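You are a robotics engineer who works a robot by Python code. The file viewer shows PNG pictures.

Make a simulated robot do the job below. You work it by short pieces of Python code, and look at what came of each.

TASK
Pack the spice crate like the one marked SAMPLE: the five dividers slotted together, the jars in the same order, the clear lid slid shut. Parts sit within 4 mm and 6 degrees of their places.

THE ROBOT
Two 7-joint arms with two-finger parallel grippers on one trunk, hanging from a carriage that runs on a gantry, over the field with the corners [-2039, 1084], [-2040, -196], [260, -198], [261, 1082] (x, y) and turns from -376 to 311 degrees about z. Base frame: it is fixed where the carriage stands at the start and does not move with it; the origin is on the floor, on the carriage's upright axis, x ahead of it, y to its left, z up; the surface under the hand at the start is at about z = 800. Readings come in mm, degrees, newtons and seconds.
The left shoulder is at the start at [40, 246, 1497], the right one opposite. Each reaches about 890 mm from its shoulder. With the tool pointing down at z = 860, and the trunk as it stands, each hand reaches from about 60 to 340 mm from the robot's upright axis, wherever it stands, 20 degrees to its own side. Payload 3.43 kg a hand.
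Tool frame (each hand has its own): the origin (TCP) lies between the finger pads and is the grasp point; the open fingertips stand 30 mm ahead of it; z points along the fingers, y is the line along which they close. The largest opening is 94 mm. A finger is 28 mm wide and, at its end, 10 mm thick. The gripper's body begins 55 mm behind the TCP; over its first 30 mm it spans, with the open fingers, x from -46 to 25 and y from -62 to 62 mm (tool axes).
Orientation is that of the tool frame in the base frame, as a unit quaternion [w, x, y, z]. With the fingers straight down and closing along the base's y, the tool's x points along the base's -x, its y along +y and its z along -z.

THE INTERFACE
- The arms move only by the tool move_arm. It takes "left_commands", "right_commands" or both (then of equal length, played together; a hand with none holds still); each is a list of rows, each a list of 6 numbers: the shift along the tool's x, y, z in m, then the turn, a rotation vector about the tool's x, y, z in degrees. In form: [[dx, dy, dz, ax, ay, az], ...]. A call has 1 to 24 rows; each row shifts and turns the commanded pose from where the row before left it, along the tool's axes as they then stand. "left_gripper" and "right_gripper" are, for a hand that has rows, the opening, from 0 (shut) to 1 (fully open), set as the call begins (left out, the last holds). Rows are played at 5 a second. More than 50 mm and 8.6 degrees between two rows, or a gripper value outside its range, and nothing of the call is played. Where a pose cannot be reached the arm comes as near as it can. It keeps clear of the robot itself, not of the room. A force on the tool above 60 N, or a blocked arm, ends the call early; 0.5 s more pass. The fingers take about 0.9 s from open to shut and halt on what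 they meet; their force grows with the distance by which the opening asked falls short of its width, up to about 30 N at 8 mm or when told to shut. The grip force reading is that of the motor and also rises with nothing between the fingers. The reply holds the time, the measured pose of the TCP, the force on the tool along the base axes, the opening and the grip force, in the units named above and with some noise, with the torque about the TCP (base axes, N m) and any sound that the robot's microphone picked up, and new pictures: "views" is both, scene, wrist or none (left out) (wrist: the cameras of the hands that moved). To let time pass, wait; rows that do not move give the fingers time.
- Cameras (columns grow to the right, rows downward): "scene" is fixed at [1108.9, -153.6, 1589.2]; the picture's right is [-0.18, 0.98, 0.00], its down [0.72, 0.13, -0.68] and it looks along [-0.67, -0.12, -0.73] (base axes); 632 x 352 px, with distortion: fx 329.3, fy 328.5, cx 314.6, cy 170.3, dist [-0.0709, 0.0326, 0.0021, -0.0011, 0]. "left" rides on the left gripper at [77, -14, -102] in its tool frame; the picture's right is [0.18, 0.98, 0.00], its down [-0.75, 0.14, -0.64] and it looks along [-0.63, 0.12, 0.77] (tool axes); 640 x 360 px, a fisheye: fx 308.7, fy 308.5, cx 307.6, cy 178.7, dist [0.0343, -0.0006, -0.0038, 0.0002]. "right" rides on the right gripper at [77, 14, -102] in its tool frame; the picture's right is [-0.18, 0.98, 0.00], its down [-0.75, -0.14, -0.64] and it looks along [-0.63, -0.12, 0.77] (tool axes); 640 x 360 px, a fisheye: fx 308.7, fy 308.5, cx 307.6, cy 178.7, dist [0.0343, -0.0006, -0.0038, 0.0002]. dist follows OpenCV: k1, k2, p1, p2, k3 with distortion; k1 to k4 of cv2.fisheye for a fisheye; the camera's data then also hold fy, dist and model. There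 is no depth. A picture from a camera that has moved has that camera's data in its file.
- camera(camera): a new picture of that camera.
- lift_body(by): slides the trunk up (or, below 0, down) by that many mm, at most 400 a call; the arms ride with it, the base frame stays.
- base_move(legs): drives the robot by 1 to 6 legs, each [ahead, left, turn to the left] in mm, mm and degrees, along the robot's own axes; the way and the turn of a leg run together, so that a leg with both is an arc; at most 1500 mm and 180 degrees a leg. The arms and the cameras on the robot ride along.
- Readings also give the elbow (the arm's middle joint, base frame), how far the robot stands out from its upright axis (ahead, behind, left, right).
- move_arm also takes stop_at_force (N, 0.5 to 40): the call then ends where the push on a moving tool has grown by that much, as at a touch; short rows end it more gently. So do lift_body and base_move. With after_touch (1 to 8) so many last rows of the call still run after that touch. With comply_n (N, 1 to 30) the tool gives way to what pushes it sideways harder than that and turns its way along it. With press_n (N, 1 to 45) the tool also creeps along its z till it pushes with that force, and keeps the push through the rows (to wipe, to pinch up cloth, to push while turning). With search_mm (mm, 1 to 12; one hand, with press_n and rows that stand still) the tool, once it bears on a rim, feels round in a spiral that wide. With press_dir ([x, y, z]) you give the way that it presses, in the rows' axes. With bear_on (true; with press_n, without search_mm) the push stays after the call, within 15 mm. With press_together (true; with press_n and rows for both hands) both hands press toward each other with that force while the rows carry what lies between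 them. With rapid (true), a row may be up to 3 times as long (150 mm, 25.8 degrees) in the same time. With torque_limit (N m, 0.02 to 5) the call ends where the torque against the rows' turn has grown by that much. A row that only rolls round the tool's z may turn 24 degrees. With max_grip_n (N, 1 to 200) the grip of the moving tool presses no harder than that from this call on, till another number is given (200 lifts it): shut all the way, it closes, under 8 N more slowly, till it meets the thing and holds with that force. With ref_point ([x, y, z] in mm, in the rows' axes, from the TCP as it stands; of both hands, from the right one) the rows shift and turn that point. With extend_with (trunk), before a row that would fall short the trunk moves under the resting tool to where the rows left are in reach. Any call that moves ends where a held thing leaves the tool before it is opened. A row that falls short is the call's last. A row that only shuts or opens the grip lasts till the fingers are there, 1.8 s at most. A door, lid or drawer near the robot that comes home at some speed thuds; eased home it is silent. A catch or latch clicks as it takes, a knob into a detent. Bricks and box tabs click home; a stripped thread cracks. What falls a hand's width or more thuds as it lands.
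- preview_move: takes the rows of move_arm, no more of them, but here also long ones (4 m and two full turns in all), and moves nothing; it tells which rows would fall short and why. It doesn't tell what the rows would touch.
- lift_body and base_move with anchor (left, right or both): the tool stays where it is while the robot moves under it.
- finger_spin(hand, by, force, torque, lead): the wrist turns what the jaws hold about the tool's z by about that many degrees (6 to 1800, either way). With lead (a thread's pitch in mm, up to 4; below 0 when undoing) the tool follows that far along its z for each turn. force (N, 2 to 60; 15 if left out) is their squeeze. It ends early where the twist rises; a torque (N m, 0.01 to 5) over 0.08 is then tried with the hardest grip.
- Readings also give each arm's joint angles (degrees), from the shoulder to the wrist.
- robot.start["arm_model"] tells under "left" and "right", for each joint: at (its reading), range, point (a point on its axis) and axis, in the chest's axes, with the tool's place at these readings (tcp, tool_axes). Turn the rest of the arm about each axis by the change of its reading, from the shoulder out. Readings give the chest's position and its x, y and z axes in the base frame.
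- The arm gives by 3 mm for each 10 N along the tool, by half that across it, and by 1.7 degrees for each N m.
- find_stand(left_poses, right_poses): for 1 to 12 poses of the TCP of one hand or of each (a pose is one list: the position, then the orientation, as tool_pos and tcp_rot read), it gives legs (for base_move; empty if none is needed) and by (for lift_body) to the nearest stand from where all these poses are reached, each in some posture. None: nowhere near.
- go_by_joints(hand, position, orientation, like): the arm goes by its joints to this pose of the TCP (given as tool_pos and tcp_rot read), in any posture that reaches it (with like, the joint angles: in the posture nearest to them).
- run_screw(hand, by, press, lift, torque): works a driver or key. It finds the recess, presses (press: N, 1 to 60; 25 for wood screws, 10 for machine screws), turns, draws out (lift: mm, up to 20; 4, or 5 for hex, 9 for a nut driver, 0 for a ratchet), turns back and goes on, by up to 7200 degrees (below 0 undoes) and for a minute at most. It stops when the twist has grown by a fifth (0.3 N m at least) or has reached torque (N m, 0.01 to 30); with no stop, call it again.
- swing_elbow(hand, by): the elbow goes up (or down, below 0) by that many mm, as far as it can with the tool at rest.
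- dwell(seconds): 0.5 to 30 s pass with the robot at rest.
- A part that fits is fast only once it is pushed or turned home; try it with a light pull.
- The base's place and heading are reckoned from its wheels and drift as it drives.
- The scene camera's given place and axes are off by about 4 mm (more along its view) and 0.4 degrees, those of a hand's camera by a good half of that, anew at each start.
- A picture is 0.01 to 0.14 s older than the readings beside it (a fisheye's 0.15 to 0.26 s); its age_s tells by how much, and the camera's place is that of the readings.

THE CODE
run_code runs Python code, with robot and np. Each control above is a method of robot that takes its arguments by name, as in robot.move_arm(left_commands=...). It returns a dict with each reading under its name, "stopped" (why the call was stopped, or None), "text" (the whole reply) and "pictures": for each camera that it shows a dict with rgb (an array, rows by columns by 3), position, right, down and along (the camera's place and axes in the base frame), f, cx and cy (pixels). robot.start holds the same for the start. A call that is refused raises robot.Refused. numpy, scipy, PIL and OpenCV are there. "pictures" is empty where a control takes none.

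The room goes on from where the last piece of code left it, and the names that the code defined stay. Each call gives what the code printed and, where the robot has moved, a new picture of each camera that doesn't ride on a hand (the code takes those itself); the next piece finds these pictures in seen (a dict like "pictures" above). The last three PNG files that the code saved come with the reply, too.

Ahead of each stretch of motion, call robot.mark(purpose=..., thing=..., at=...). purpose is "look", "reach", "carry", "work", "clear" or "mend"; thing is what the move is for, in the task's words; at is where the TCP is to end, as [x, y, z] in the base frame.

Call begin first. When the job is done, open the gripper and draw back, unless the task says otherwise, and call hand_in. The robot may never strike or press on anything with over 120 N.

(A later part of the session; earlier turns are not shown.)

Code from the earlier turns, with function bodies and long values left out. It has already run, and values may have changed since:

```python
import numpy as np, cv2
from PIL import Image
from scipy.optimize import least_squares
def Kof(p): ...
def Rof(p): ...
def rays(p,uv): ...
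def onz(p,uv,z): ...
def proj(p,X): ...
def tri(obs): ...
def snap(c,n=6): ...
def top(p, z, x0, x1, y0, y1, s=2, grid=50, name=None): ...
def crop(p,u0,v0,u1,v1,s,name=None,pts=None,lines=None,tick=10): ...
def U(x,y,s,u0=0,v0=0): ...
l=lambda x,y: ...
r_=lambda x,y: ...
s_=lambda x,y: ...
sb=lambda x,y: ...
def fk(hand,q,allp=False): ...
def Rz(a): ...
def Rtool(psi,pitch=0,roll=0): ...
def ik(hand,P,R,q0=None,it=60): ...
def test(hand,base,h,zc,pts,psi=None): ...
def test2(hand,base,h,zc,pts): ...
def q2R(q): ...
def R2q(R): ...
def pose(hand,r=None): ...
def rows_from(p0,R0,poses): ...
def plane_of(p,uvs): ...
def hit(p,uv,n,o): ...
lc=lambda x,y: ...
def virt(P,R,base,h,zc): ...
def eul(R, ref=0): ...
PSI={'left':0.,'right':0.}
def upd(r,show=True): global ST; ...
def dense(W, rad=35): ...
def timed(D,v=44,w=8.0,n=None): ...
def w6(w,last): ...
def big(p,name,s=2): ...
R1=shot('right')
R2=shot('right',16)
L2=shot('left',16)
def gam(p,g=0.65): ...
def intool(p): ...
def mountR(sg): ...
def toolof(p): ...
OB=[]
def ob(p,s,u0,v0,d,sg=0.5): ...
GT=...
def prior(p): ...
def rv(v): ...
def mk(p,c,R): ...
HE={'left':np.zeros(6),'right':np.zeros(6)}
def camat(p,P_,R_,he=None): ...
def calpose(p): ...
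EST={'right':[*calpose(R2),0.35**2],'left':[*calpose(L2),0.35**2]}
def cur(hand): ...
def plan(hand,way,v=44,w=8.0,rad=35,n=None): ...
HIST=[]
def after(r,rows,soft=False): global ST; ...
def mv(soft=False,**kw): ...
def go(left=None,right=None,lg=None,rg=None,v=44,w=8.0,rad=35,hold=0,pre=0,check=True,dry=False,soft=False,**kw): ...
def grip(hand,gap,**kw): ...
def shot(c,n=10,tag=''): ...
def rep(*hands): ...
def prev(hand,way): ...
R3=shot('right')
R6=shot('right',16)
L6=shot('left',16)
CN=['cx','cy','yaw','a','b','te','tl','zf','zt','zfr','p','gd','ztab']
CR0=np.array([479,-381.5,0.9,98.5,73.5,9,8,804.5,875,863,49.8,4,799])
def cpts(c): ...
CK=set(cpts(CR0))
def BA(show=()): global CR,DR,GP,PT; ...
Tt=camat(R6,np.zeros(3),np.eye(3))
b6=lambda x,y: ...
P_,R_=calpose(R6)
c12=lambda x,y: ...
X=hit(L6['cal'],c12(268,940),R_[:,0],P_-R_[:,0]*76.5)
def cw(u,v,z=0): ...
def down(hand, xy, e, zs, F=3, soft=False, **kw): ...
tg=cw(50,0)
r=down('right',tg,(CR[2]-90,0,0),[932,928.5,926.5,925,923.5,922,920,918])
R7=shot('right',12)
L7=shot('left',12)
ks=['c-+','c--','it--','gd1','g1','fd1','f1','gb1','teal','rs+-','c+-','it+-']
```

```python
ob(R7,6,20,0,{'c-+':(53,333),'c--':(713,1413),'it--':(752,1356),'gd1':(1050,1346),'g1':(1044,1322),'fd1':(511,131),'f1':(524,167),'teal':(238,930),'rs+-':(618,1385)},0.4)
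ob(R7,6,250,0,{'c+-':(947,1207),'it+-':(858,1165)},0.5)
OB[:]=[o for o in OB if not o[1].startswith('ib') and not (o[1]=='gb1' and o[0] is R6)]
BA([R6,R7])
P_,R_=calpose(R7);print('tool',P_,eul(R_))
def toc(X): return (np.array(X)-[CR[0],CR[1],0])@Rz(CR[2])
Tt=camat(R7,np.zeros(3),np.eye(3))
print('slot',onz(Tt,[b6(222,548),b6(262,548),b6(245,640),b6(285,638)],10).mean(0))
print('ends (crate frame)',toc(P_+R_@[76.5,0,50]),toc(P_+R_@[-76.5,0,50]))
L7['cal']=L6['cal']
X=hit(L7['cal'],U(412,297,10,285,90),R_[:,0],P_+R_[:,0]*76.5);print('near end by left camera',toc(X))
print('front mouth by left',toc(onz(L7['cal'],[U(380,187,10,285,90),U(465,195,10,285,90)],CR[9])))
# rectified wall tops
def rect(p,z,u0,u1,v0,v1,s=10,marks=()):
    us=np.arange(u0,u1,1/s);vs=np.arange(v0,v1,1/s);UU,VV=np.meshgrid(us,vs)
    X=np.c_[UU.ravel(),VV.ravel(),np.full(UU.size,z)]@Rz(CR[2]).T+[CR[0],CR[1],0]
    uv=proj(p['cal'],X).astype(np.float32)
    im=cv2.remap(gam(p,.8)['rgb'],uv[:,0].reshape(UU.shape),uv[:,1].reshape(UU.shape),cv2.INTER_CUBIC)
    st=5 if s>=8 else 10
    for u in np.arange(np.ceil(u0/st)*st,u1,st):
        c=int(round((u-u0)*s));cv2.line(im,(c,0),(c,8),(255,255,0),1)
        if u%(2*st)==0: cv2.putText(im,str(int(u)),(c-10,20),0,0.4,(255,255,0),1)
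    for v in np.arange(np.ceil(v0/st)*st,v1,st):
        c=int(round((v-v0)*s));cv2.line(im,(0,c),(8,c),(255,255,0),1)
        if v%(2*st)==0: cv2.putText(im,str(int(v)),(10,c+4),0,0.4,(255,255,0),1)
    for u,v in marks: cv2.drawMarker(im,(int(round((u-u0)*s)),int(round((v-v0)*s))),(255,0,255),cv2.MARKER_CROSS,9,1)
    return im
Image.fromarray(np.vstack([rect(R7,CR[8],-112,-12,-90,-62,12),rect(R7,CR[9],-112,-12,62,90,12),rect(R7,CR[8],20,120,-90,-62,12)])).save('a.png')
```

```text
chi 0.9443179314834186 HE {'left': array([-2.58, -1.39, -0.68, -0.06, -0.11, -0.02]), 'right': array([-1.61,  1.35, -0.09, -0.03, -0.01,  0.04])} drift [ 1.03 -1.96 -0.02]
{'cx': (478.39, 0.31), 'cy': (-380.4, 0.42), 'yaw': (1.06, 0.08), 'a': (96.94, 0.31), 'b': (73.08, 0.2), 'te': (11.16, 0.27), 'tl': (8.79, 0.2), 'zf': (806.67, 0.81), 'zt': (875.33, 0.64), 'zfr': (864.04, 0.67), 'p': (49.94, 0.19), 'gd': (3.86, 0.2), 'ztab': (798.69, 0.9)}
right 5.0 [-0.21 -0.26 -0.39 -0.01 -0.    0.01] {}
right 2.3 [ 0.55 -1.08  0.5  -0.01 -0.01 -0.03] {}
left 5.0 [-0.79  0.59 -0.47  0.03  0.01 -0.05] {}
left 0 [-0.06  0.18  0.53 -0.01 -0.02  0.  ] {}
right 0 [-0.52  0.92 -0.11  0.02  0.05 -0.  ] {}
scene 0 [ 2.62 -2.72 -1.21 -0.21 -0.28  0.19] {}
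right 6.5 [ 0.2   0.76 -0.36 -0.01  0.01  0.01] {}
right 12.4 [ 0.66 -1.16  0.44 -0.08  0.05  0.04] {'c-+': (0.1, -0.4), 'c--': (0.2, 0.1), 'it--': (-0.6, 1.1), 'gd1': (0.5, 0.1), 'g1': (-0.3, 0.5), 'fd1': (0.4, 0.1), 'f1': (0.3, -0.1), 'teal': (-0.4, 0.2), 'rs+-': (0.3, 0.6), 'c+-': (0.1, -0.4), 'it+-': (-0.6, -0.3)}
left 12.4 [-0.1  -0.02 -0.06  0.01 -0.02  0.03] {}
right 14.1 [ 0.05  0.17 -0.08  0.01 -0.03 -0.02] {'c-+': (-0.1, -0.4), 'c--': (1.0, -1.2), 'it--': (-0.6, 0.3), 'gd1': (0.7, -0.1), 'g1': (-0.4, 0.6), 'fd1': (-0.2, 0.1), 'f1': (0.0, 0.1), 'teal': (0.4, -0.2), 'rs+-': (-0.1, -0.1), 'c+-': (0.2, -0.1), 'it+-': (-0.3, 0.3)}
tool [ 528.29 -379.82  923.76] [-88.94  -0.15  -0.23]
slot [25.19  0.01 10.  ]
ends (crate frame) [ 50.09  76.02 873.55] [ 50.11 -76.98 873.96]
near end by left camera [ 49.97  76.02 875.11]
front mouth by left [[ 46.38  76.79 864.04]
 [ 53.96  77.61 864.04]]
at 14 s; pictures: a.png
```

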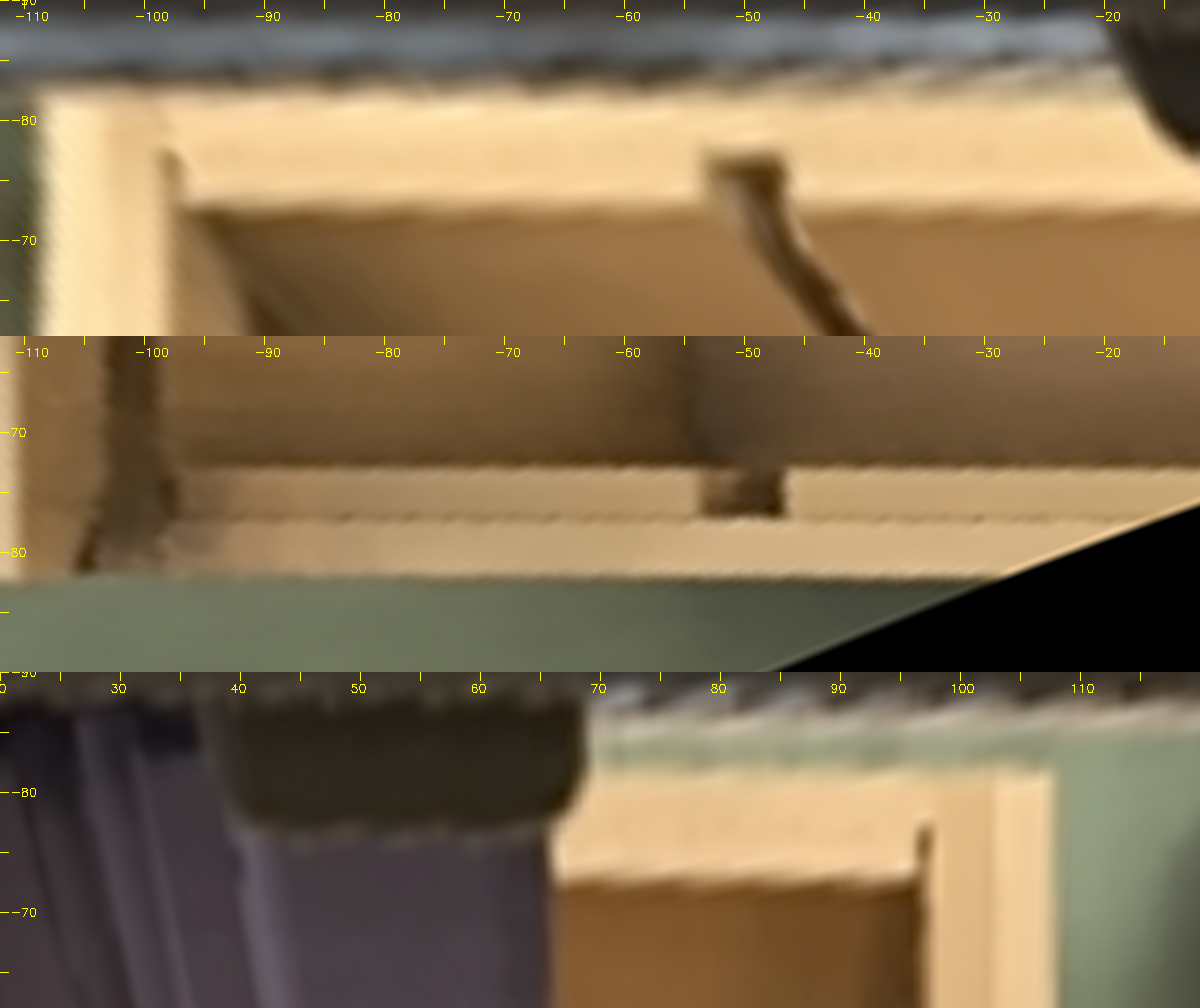

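```python
EST['right']=[P_,R_,0.3**2]
tg=P_+Rz(CR[2])@[-0.05,1.2,0]
r=down('right',tg,(CR[2]-90,-0.1,-0.15),[924.8,923.3,921.8,920,917,914.5,913,911.5,910,908,904,899],F=3.5)
rep('right')
R8=shot('right',12);L8=shot('left',12)
crop(gam(L8,.9),285,90,345,205,10,'c.png',tick=5);big(gam(R8,.8),'r.png')
```

```text
right t 16.9 p [ 528.03 -378.15  899.18] e [-88.97  -0.16   0.01] F [1.5, 0.3, 1.3] T [0.05, -0.01, -0.07] gap 2.1 30.1 q [31.7, 7.4, -50.4, 59.1, -65.4, -58.7, 149.6] innov [array([-0.47,  1.2 ,  0.46])]
at 17 s; pictures: scene, c.png, r.png
```

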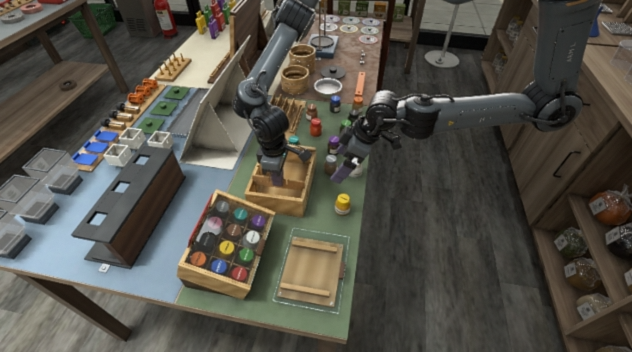

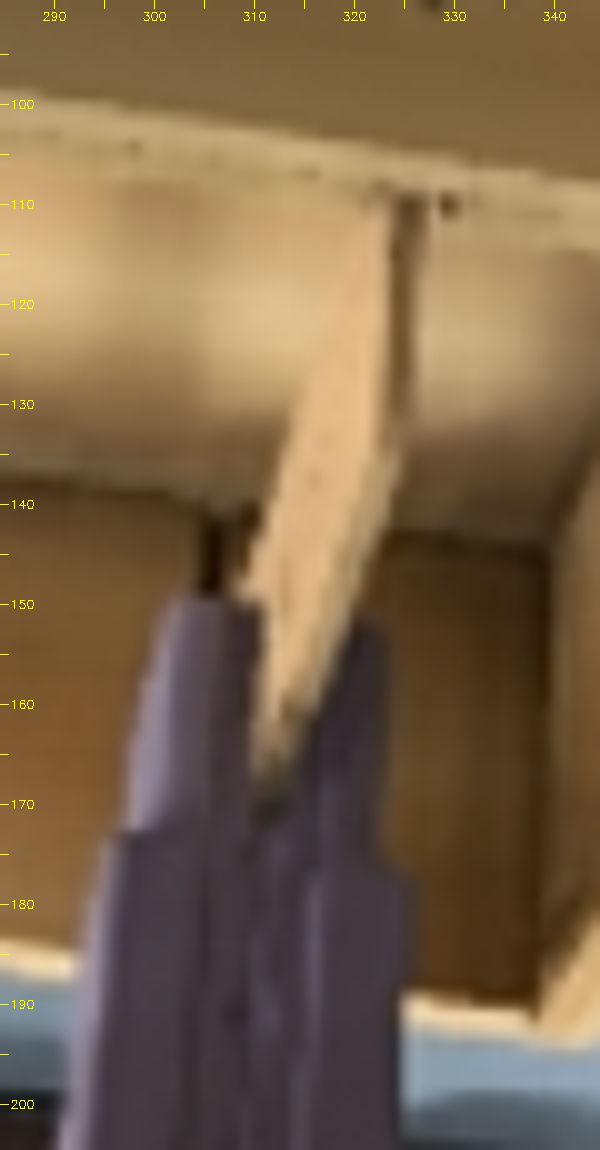

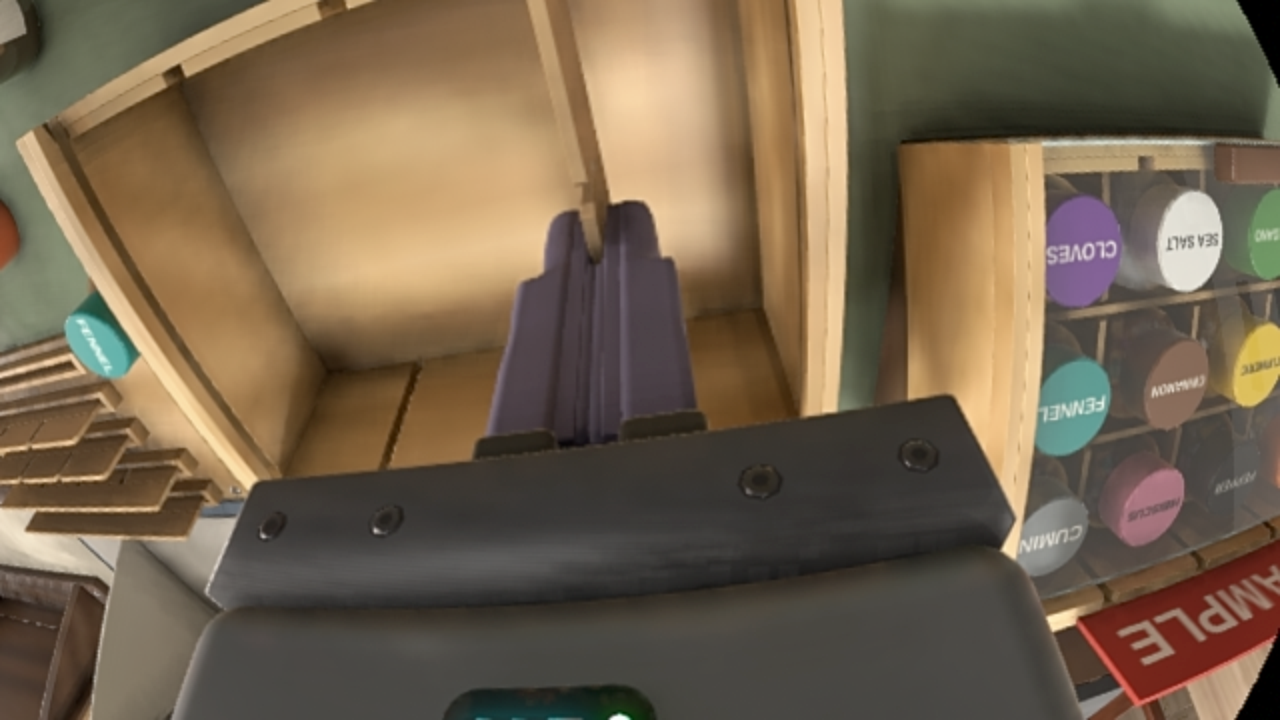

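```python
p,e=cur('right')
r=down('right',p+[0.4,-0.2,0],e,list(np.arange(894,861,-5.))+[860,857.5,855.5,854,852.5,851,849.5,848],F=5)
rep('right')
R9=shot('right',12);L9=shot('left',12)
crop(gam(L9,.9),140,30,410,240,5,'c.png');big(gam(R9,.8),'r.png')
```

```text
STOPPED: stopped in row 14 (right hand): the force on the tool changed by as much as was asked; the commanded pose now lies on the row's line, as far along as the tool got
right t 20.2 p [ 528.42 -378.4   854.48] e [-88.9    0.49   0.35] F [0.9, 0.3, -0.5] T [0.03, 0.03, -0.01] gap 2.1 29.7 q [32.6, 5.0, -54.9, 48.6, -53.5, -52.5, 139.7] innov [array([-0.01, -0.06,  6.48])]
at 20 s; pictures: scene, c.png, r.png
```

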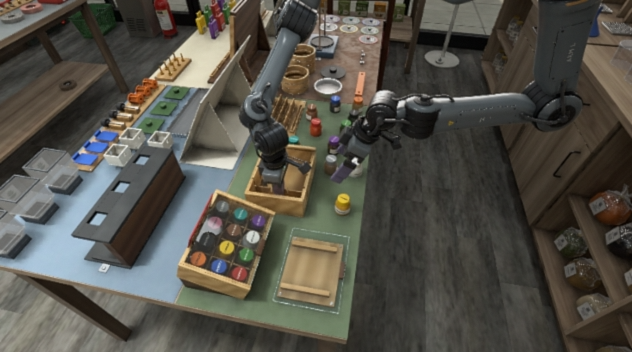

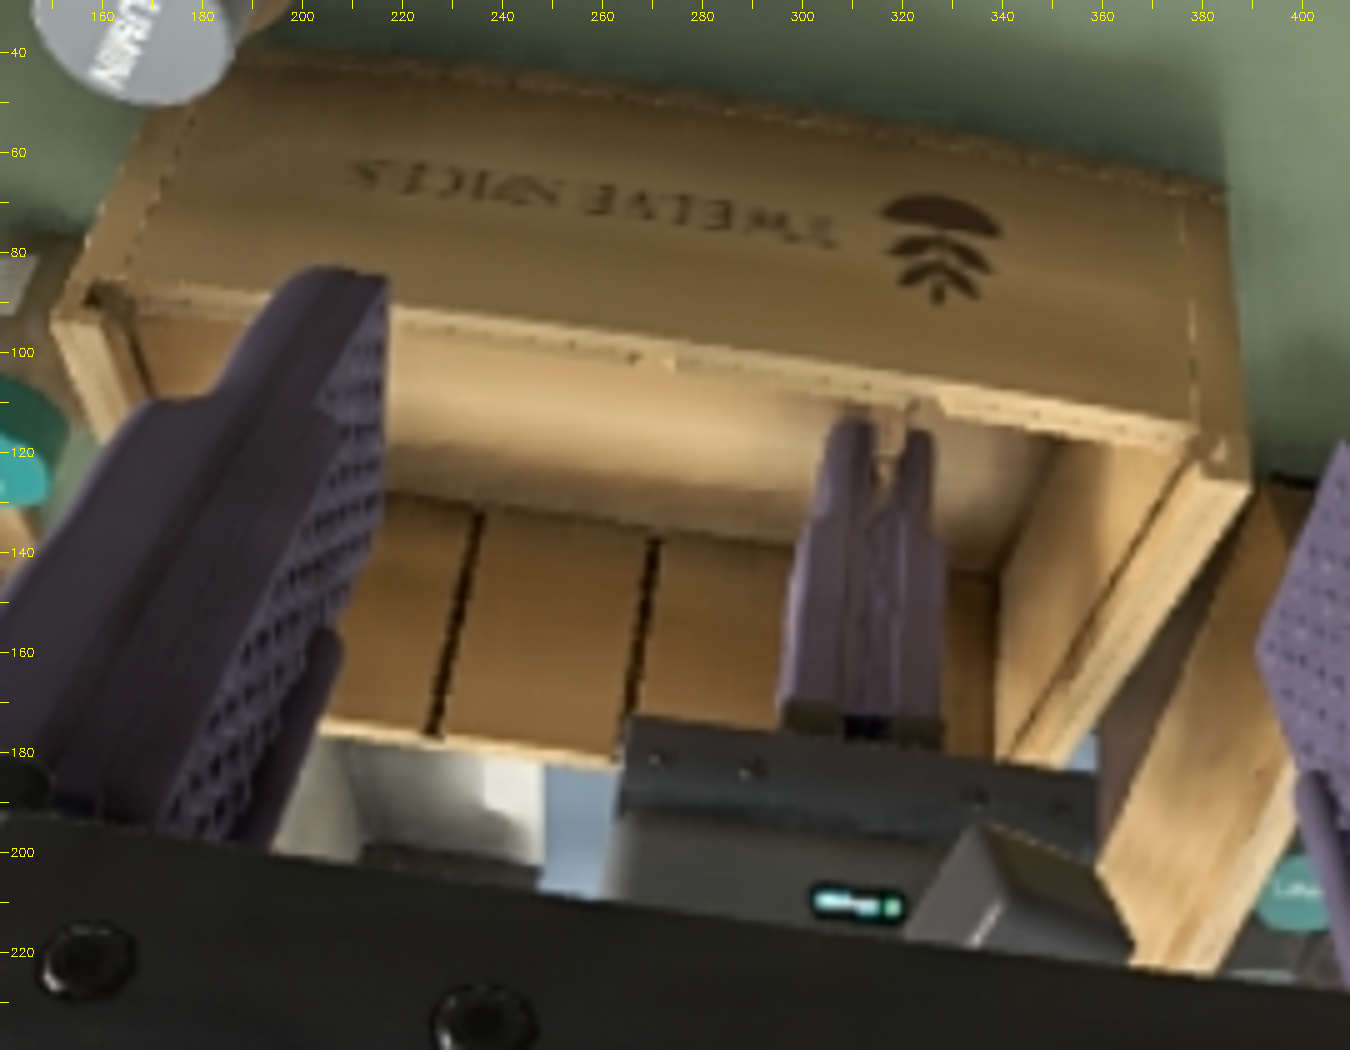

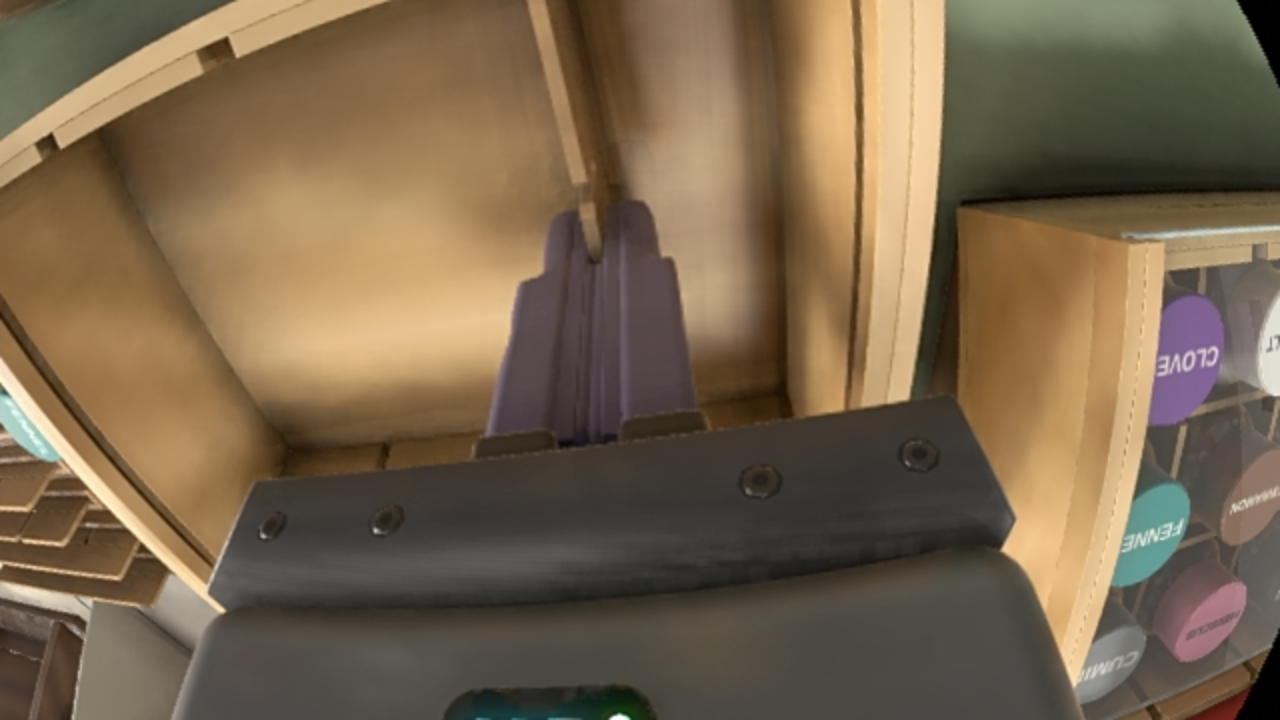

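```python
print(prev('right',[(528,-378,930,-89),(428,-380,935,-89),(428,-380,855,-89)]))
robot.mark(purpose='clear',thing='first short divider',at=[528.4,-378.4,925])
grip('right',19)
p,e=cur('right')
robot.mark(purpose='reach',thing='second short divider',at=[155.7,-442.3,855.3])
go(right=[(p[0],p[1],930,e[0]),(155.7,-442.3,925,0),(155.7,-442.3,855.3,0)],rad=[22,30])
rep('right')
R10=shot('right')
Tt=camat(R10,np.zeros(3),np.eye(3))
crop(gam(R10),220,0,380,230,6,'a.png',pts=proj(Tt,[[28.5,0,10],[21.7,0,10],[60,0,10],[-21.7,0,10],[-28.5,0,10]]))
```

```text
every row is in reach
right t 24.6 p [ 156.3  -442.67  853.89] e [-0.14 -0.17 -0.02] F [0.1, 0.1, 0.5] T [-0.01, 0.0, 0.04] gap 19.4 0.1 q [9.7, 61.7, -66.9, 97.1, -36.4, -33.5, 54.8] innov [array([ 0.63, -0.39, -1.49])]
at 25 s; pictures: scene, a.png
```

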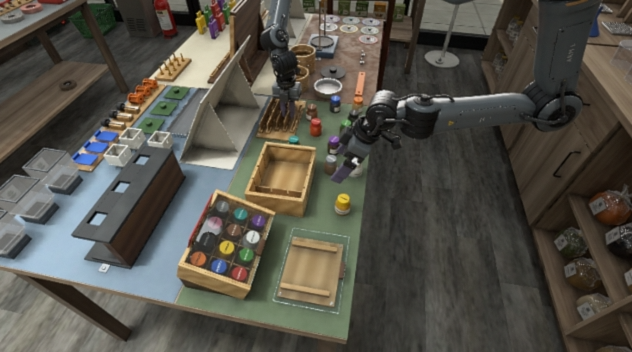

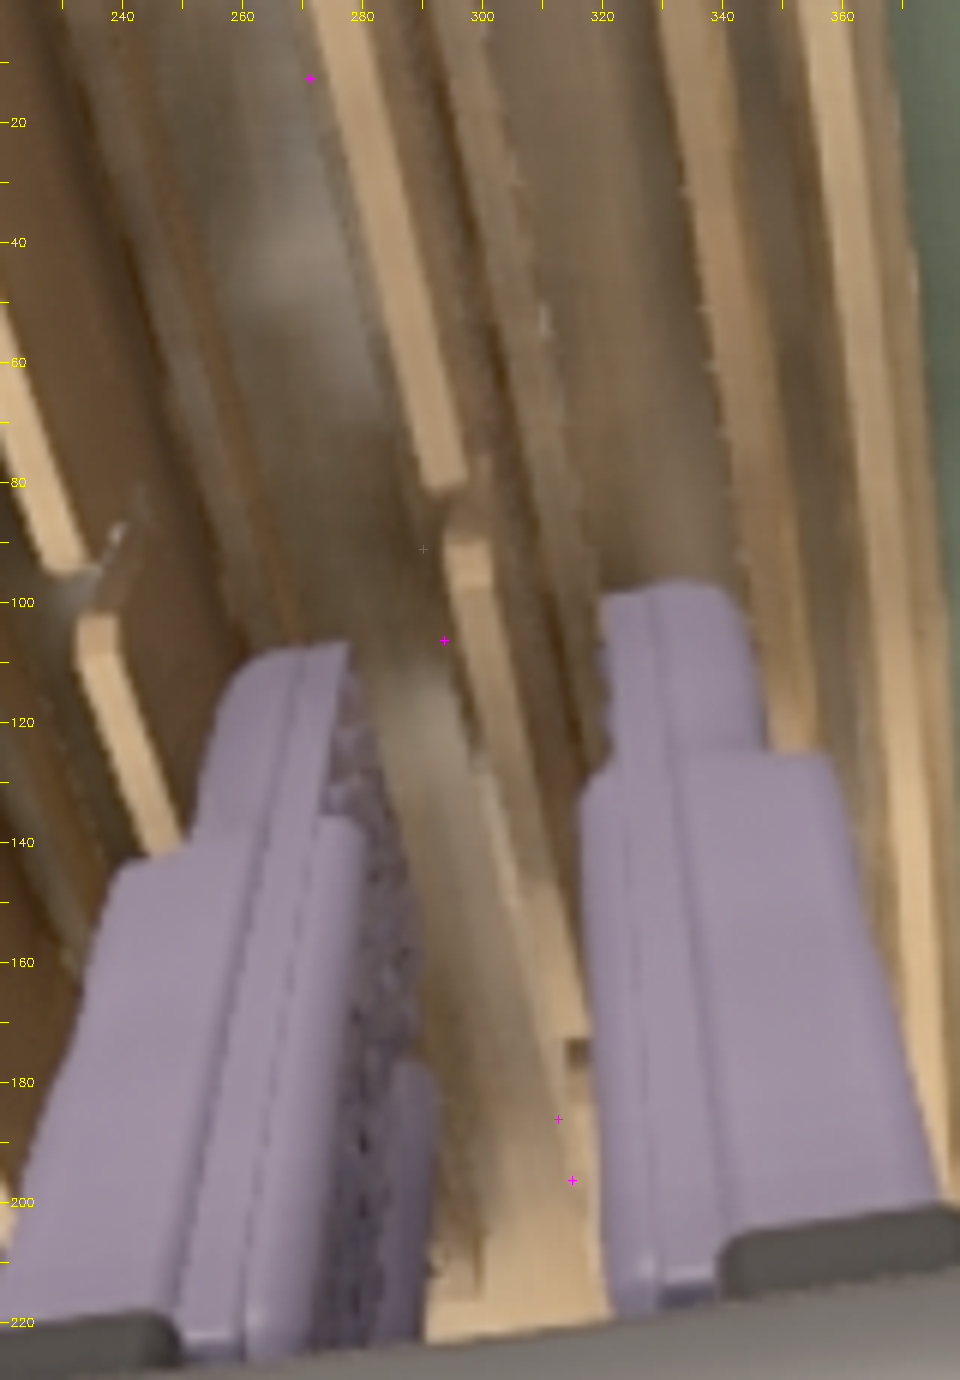

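```python
q=robot.camera(camera='right')['pictures']['right'];print(q['age_s'],q['position'],R10['position'],R10['age_s'])
R10b=shot('right')
Image.fromarray(np.hstack([crop(gam(R10),240,40,340,220,5),crop(gam(R10b),240,40,340,220,5)])).save('a.png')
for z in (10,14,18): print(z,onz(Tt,[U(445,488,6,220,0),U(468,585,6,220,0),U(578,1040,6,220,0),U(345,0,6,220,0)],z))
print(HIST)
```

```text
0.248 [  78.1 -427.8  955.1] [  78.1 -427.8  955.1] 0.248
10 [[ 32.47   2.31  10.  ]
 [ 25.41   2.37  10.  ]
 [-13.92   2.98  10.  ]
 [ 64.16   3.    10.  ]]
14 [[ 30.93   1.83  14.  ]
 [ 23.62   1.9   14.  ]
 [-17.11   2.52  14.  ]
 [ 63.75   2.54  14.  ]]
18 [[ 29.39   1.35  18.  ]
 [ 21.83   1.42  18.  ]
 [-20.29   2.07  18.  ]
 [ 63.35   2.09  18.  ]]
[('right', 6.5, array([ 0.99,  0.2 , -0.87]), array([ 0.12, -0.09, -0.29]), np.float64(103.2463241494614)), ('right', 7.7, array([-1.33,  0.2 ,  0.25]), array([ 0.1 , -0.1 ,  0.33]), np.float64(41.19409151404063)), ('right', 8.7, array([-0.15,  0.86,  0.35]), array([0.03, 0.42, 0.01]), np.float64(0.0)), ('right', 12.4, array([-0.22,  0.83, -1.2 ]), array([-0.13, -0.22,  0.12]), np.float64(638.4784281476037)), ('right', 14.1, array([-0.25, -0.63,  5.84]), array([-0.16, -0.2 ,  0.02]), np.float64(18.165631632137444)), ('right', 16.9, array([-0.47,  1.2 ,  0.46]), array([-0.09,  0.23, -0.04]), np.float64(27.579571965761428)), ('right', 20.2, array([-0.01, -0.06,  6.48]), array([0.64, 0.35, 0.07]), np.float64(51.20091760027163)), ('right', 21.0, array([ 0.03,  0.19, -0.61]), array([-0.62, -0.04,  0.04]), np.float64(0.0)), ('right', 24.6, array([ 0.63, -0.39, -1.49]), array([ 0.03, -0.24, -0.2 ]), np.float64(673.7614232272483))]
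at 25 s; pictures: a.png
```

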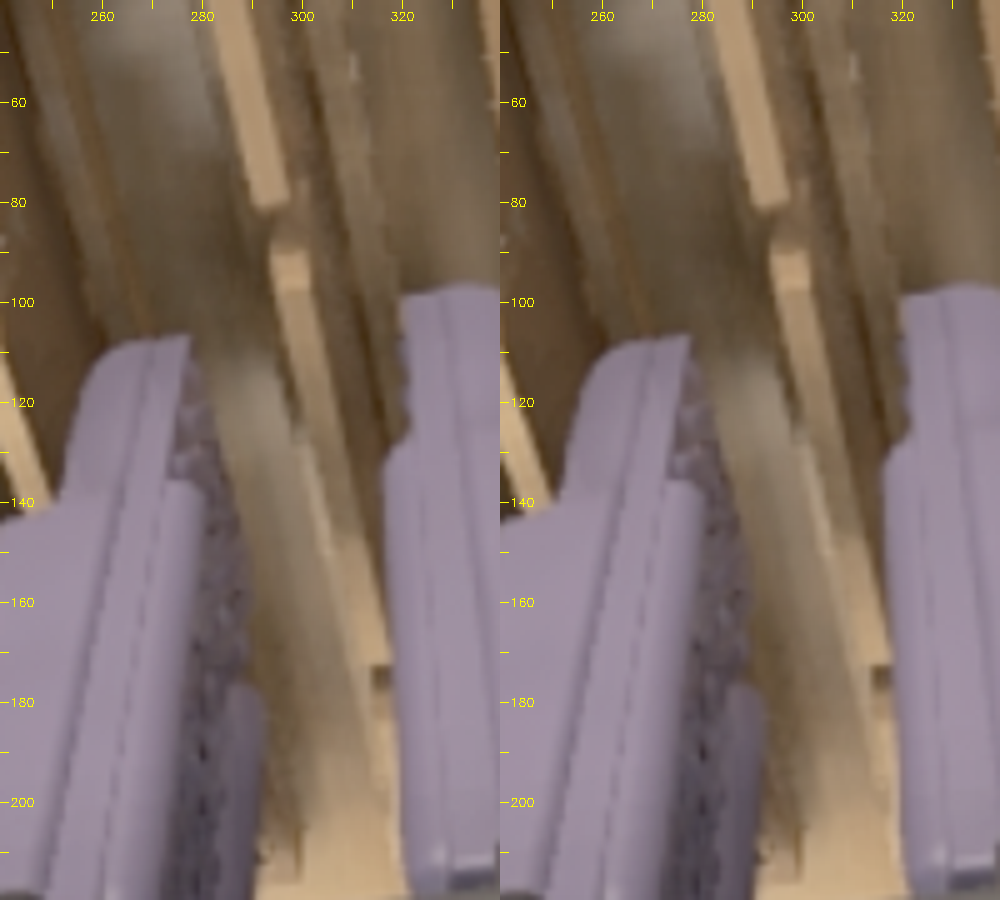

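```python
R1['sp']=4;R3['sp']=3;R2['sp']=1.0
grip('right',0);rep('right')
p,e=cur('right')
tg=cw(-0.6,0.7)
robot.mark(purpose='carry',thing='second short divider',at=[tg[0],tg[1],855])
go(right=[(p[0],p[1],943,e[0]),(tg[0],tg[1],945,CR[2]-90),(tg[0],tg[1],930,CR[2]-90)],rad=[25,20],hold=3)
rep('right')
R11=shot('right',16);L11=shot('left',16)
big(gam(R11,.8),'r.png');crop(gam(L11),140,30,410,240,5,'a.png')
```

```text
right t 25.5 p [ 155.54 -441.95  854.13] e [-0.13 -0.29 -0.17] F [0.4, 2.6, 0.3] T [0.1, 0.0, 0.03] gap 2.3 30.0 q [9.6, 61.8, -66.9, 97.1, -36.4, -33.3, 54.8] innov [array([-1.42,  1.34,  0.46])]
right t 29.2 p [ 476.18 -379.73  931.27] e [-88.68  -0.04   0.07] F [0.2, -0.2, 0.5] T [-0.01, -0.03, 0.0] gap 1.7 30.2 q [32.8, 17.1, -57.2, 75.2, -78.4, -53.0, 169.2] innov [array([-1.71, -0.02,  1.36])]
at 29 s; pictures: scene, r.png, a.png
```

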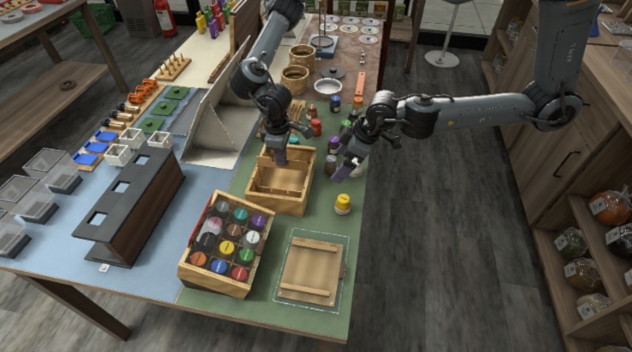

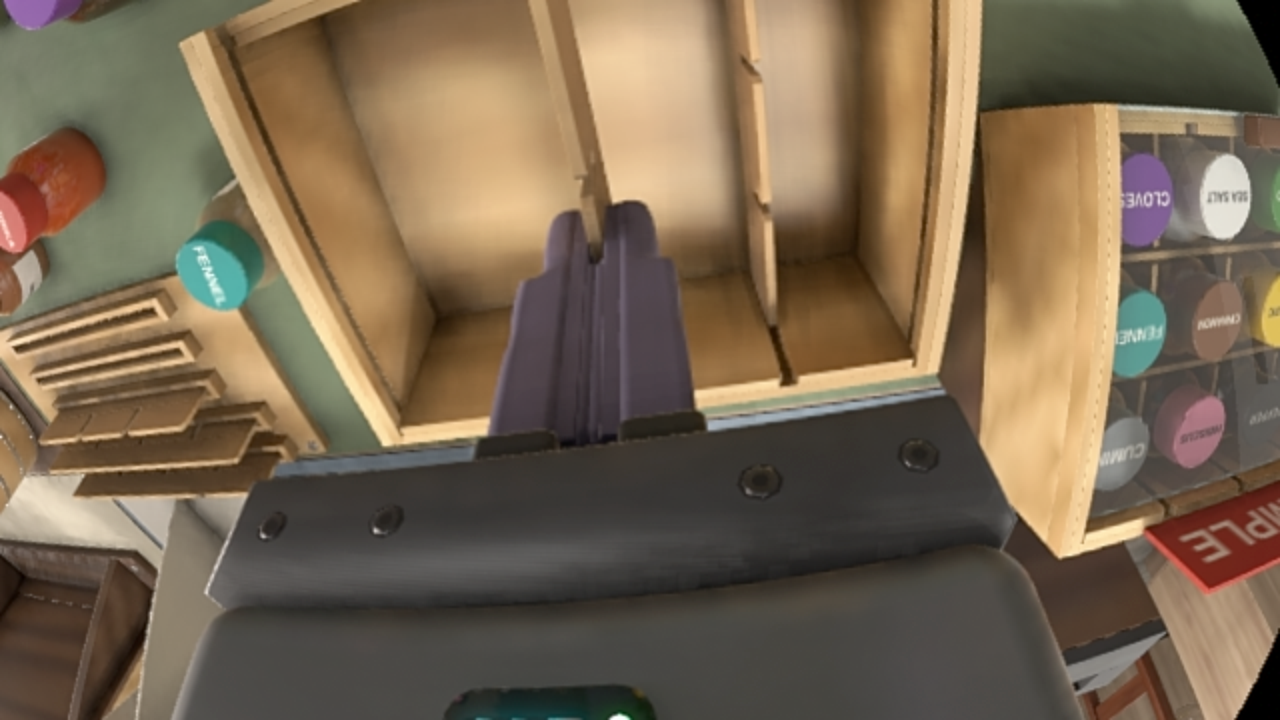

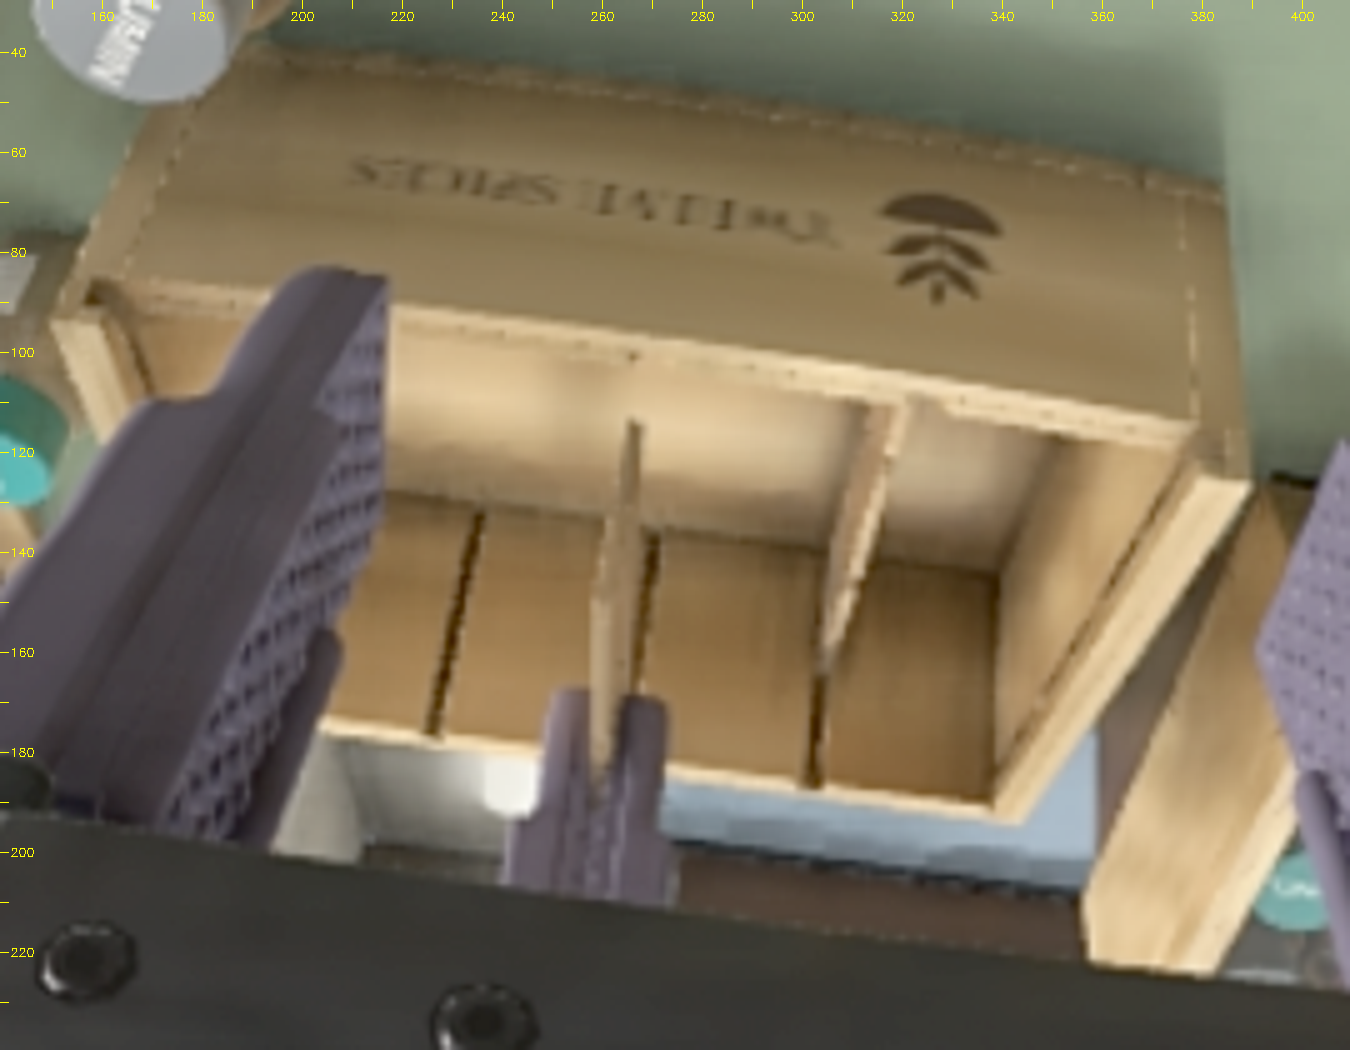

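```python
from scipy.ndimage import map_coordinates, gaussian_filter1d
def gmask(hand,gap,extra=()):
    # True where the gripper hides the picture
    q=camat({'hand':hand,**{k:(R2 if hand=='right' else L2)[k] for k in ('f','fy','cx','cy','dist','model')}},np.zeros(3),np.eye(3))
    m=np.zeros((360,640),np.uint8)
    def box(x0,x1,y0,y1,z0,z1):
        g=np.array([[x,y,z] for x in np.linspace(x0,x1,4) for y in np.linspace(y0,y1,4) for z in np.linspace(z0,z1,4)])
        cv2.fillConvexPoly(m,cv2.convexHull(proj(q,g).round().astype(np.int32)),1)
    for s in (1,-1):
        box(-14,14,s*(gap/2-2.5),s*(gap/2+9),0,30);box(-14,14,s*(gap/2-2.5),s*(gap/2+15),-50,3);box(-16,16,s*(gap/2-2),s*(gap/2+17),-60,-42)
    for b in extra: box(*b)
    pl_=[(103,300),(125,239),(240,230),(350,217),(478,196),(510,262),(540,360),(70,360)] if hand=='right' else [(110,258),(138,192),(250,208),(370,224),(490,232),(515,295),(550,360),(70,360)]
    cv2.fillPoly(m,[np.array(pl_,np.int32)],1)
    return cv2.dilate(m,np.ones((7,7),np.uint8))>0
def edge(p,cam,X,Tn,mask=None,sr=3.0,thr=6,sign=0):
    # X: Nx3 points, Tn: Nx3 tangents. returns index, measured uv, normals
    uv=proj(cam,X);t=proj(cam,X+Tn*0.2)-uv;t/=np.linalg.norm(t,axis=1,keepdims=True);nn=np.c_[-t[:,1],t[:,0]]
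    if 'lin' not in p: p['lin']=p['rgb'].astype(np.float32)
    im=p['lin'];ss=np.arange(-sr-1.5,sr+1.51,0.25);out=[]
    front=((X-cam['position'])@Rof(cam))[:,2]>0
    for i in range(len(X)):
        if not(front[i] and 4<uv[i,0]<635 and 4<uv[i,1]<355): continue
        if mask is not None and mask[int(uv[i,1]),int(uv[i,0])]: continue
        g=uv[i]+ss[:,None,None]*nn[i]+np.array([-1.5,-.5,.5,1.5])[None,:,None]*t[i]
        pr=np.stack([map_coordinates(im[...,c],[g[...,1],g[...,0]],order=1,mode='nearest').mean(1) for c in range(3)],1)
        d3=gaussian_filter1d(pr,2.2,axis=0,order=1,mode='nearest')*4
        d=np.linalg.norm(d3,axis=1)
        if sign: d=d*(np.sign(d3.sum(1))==sign)
        k=6+np.argmax(d[6:-6])
        if d[k]<thr or d[k]<d[k-1] or d[k]<d[k+1]: continue
        o=(d[k-1]-d[k+1])/(2*(d[k-1]-2*d[k]+d[k+1])-1e-9)
        out.append((i,uv[i]+(ss[k]+o*0.25)*nn[i],nn[i]))
    return out
DIM=dict(A=108.1,B=81.9,b=73.0,zt=875.3,zfr=864.0)
def cedges(D):
    A,B,b,zt,zfr=[D[k] for k in ('A','B','b','zt','zfr')];E={}
    v=np.arange(-76,77,4.);u=np.array([x for x in np.arange(-90,91,3.) if min(abs(x-50),abs(x),abs(x+50))>6.5])
    o=np.ones
    E['L']=(np.c_[-A*o(len(v)),v,zt*o(len(v))],[0,1,0]);E['R']=(np.c_[A*o(len(v)),v,zt*o(len(v))],[0,1,0])
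    E['Bo']=(np.c_[u,-B*o(len(u)),zt*o(len(u))],[1,0,0]);E['Bi']=(np.c_[u,-b*o(len(u)),zt*o(len(u))],[1,0,0])
    E['Fo']=(np.c_[u,B*o(len(u)),zfr*o(len(u))],[1,0,0]);E['Fi']=(np.c_[u,b*o(len(u)),zfr*o(len(u))],[1,0,0])
    v=np.array([-107,-105,-103,-101,101,103,105,107.])
    E['Eo']=(np.c_[v[1:-1],B*o(6),zt*o(6)],[1,0,0])
    return E
CP=np.array([CR[0],CR[1],CR[2]])
def fitcrate(pics,dims=False,extra=(),skip=(),show=None,sr=(4,2,1.5)):
    # per picture: crate x,y,yaw in that picture's frame; dz,rx,ry of the tool with priors
    keys=list(DIM);n=len(pics)
    x=np.r_[np.concatenate([[*CP,0,0,0]]*n),[DIM[k] for k in keys]]
    def cam(p,xx): return camat(p,p['best'][0]+[0,0,xx[3]],rv([xx[4],xx[5],0])@p['best'][1])
    def W(xx,X): return X@Rz(xx[2]).T+[xx[0],xx[1],0]
    for s in sr:
        E=cedges(dict(zip(keys,x[6*n:])));M=[]
        for j,p in enumerate(pics):
            xx=x[6*j:6*j+6];c=cam(p,xx);m=gmask(p['hand'],p['gap'],extra)
            for k,(X,t) in E.items():
                if k in skip: continue
                o=edge(p,c,W(xx,X),np.tile(Rz(xx[2])@t,(len(X),1)),m,s,thr=10)
                if len(o)>1: M.append((j,k,np.array([a[0] for a in o]),np.array([a[1] for a in o]),np.array([a[2] for a in o])))
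        def rr(x):
            E=cedges(dict(zip(keys,x[6*n:])));cs=[cam(p,x[6*j:6*j+6]) for j,p in enumerate(pics)]
            return [((proj(cs[j],W(x[6*j:6*j+6],E[k][0][ix]))-uv)*nn).sum(1) for j,k,ix,uv,nn in M]
        def res(x):
            r=np.concatenate(rr(x))/0.3;r=np.sign(r)*np.sqrt(np.log1p(r*r))*0.5
            return np.r_[r,np.concatenate([(x[6*j:6*j+6]-[*CP,0,0,0])/[5,5,2,.6,.07,.07] for j in range(n)]),(x[6*n:]-[DIM[k] for k in keys])/(0.7 if dims else 1e-4)]
        sol=least_squares(res,x,method='lm',x_scale=1.0,diff_step=None);x=sol.x
    sd=np.sqrt(np.diag(np.linalg.inv(sol.jac.T@sol.jac)))
    if dims: DIM.update(dict(zip(keys,x[6*n:].tolist())));print(DIM)
    R_all=rr(x)
    for j,p in enumerate(pics):
        xx=x[6*j:6*j+6];p['cp']=xx[:3].copy();p['fit']=(p['best'][0]+[0,0,xx[3]],rv([xx[4],xx[5],0])@p['best'][1]);p['cal']=cam(p,xx);p['cal'].pop('cal',None)
        uvz=(p['fit'][0]-[xx[0],xx[1],0])@Rz(xx[2]);e=eul(p['fit'][1],PSI[p['hand']]);p['uvz']=uvz
        print('t',p['t'],'crate',xx,'sd',sd[6*j:6*j+3],'tool in crate',uvz,e-[xx[2],0,0],{m[1]:(len(m[2]),round(float(np.median(r)),2)) for m,r in zip(M,R_all) if m[0]==j})
    if show:
        p=pics[-1];crop(gam(p,.8),0,0,640,260,2,show,pts=np.concatenate([m[3] for m in M if m[0]==n-1]),tick=0)
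DV=[(-77,77,-2,2,9,50)]
fitcrate([R6,R7,R8,R11],dims=True,extra=DV,show='a.png')
Image.fromarray(np.hstack([crop(gam(R7),250,0,330,140,8,tick=5),crop(gam(R11),250,0,330,140,8,tick=5)])).save('b.png')
```

```text
{'A': 108.02509253577173, 'B': 81.89778765777102, 'b': 72.96758864646374, 'zt': 874.9446968027845, 'zfr': 863.8153164276941}
t 12.4 crate [ 477.72 -379.02    1.     -0.15   -0.05    0.05] sd [0.26 0.28 0.07] tool in crate [ 51.05  -1.79 934.72] [-90.02  -0.14  -0.1 ] {'L': (39, 0.04), 'R': (31, -0.04), 'Bo': (28, -0.02), 'Bi': (30, 0.15), 'Fo': (12, -0.05), 'Fi': (20, 0.02), 'Eo': (3, -0.12)}
t 14.1 crate [ 477.98 -380.46    1.15   -0.54    0.02   -0.02] sd [0.24 0.28 0.06] tool in crate [ 50.26  -0.53 923.3 ] [-90.06  -0.14  -0.21] {'L': (39, -0.0), 'R': (32, 0.03), 'Bo': (22, -0.13), 'Bi': (25, 0.03), 'Fo': (15, -0.01), 'Fi': (23, 0.03), 'Eo': (3, 0.0)}
t 16.9 crate [ 478.42 -380.04    1.17    2.02    0.      0.06] sd [0.24 0.27 0.07] tool in crate [ 49.64   0.88 901.2 ] [-90.14  -0.16   0.07] {'L': (35, -0.07), 'R': (28, 0.0), 'Fo': (20, -0.01), 'Fi': (24, 0.03), 'Eo': (3, -0.07)}
t 29.2 crate [ 476.06 -380.29    1.08   -0.93    0.01   -0.01] sd [0.16 0.28 0.06] tool in crate [  0.13   0.56 930.34] [-89.77  -0.04   0.06] {'L': (39, 0.03), 'R': (31, -0.01), 'Bo': (23, -0.09), 'Bi': (29, 0.02), 'Fi': (10, 0.04), 'Eo': (3, 0.01)}
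at 29 s; pictures: a.png, b.png
```

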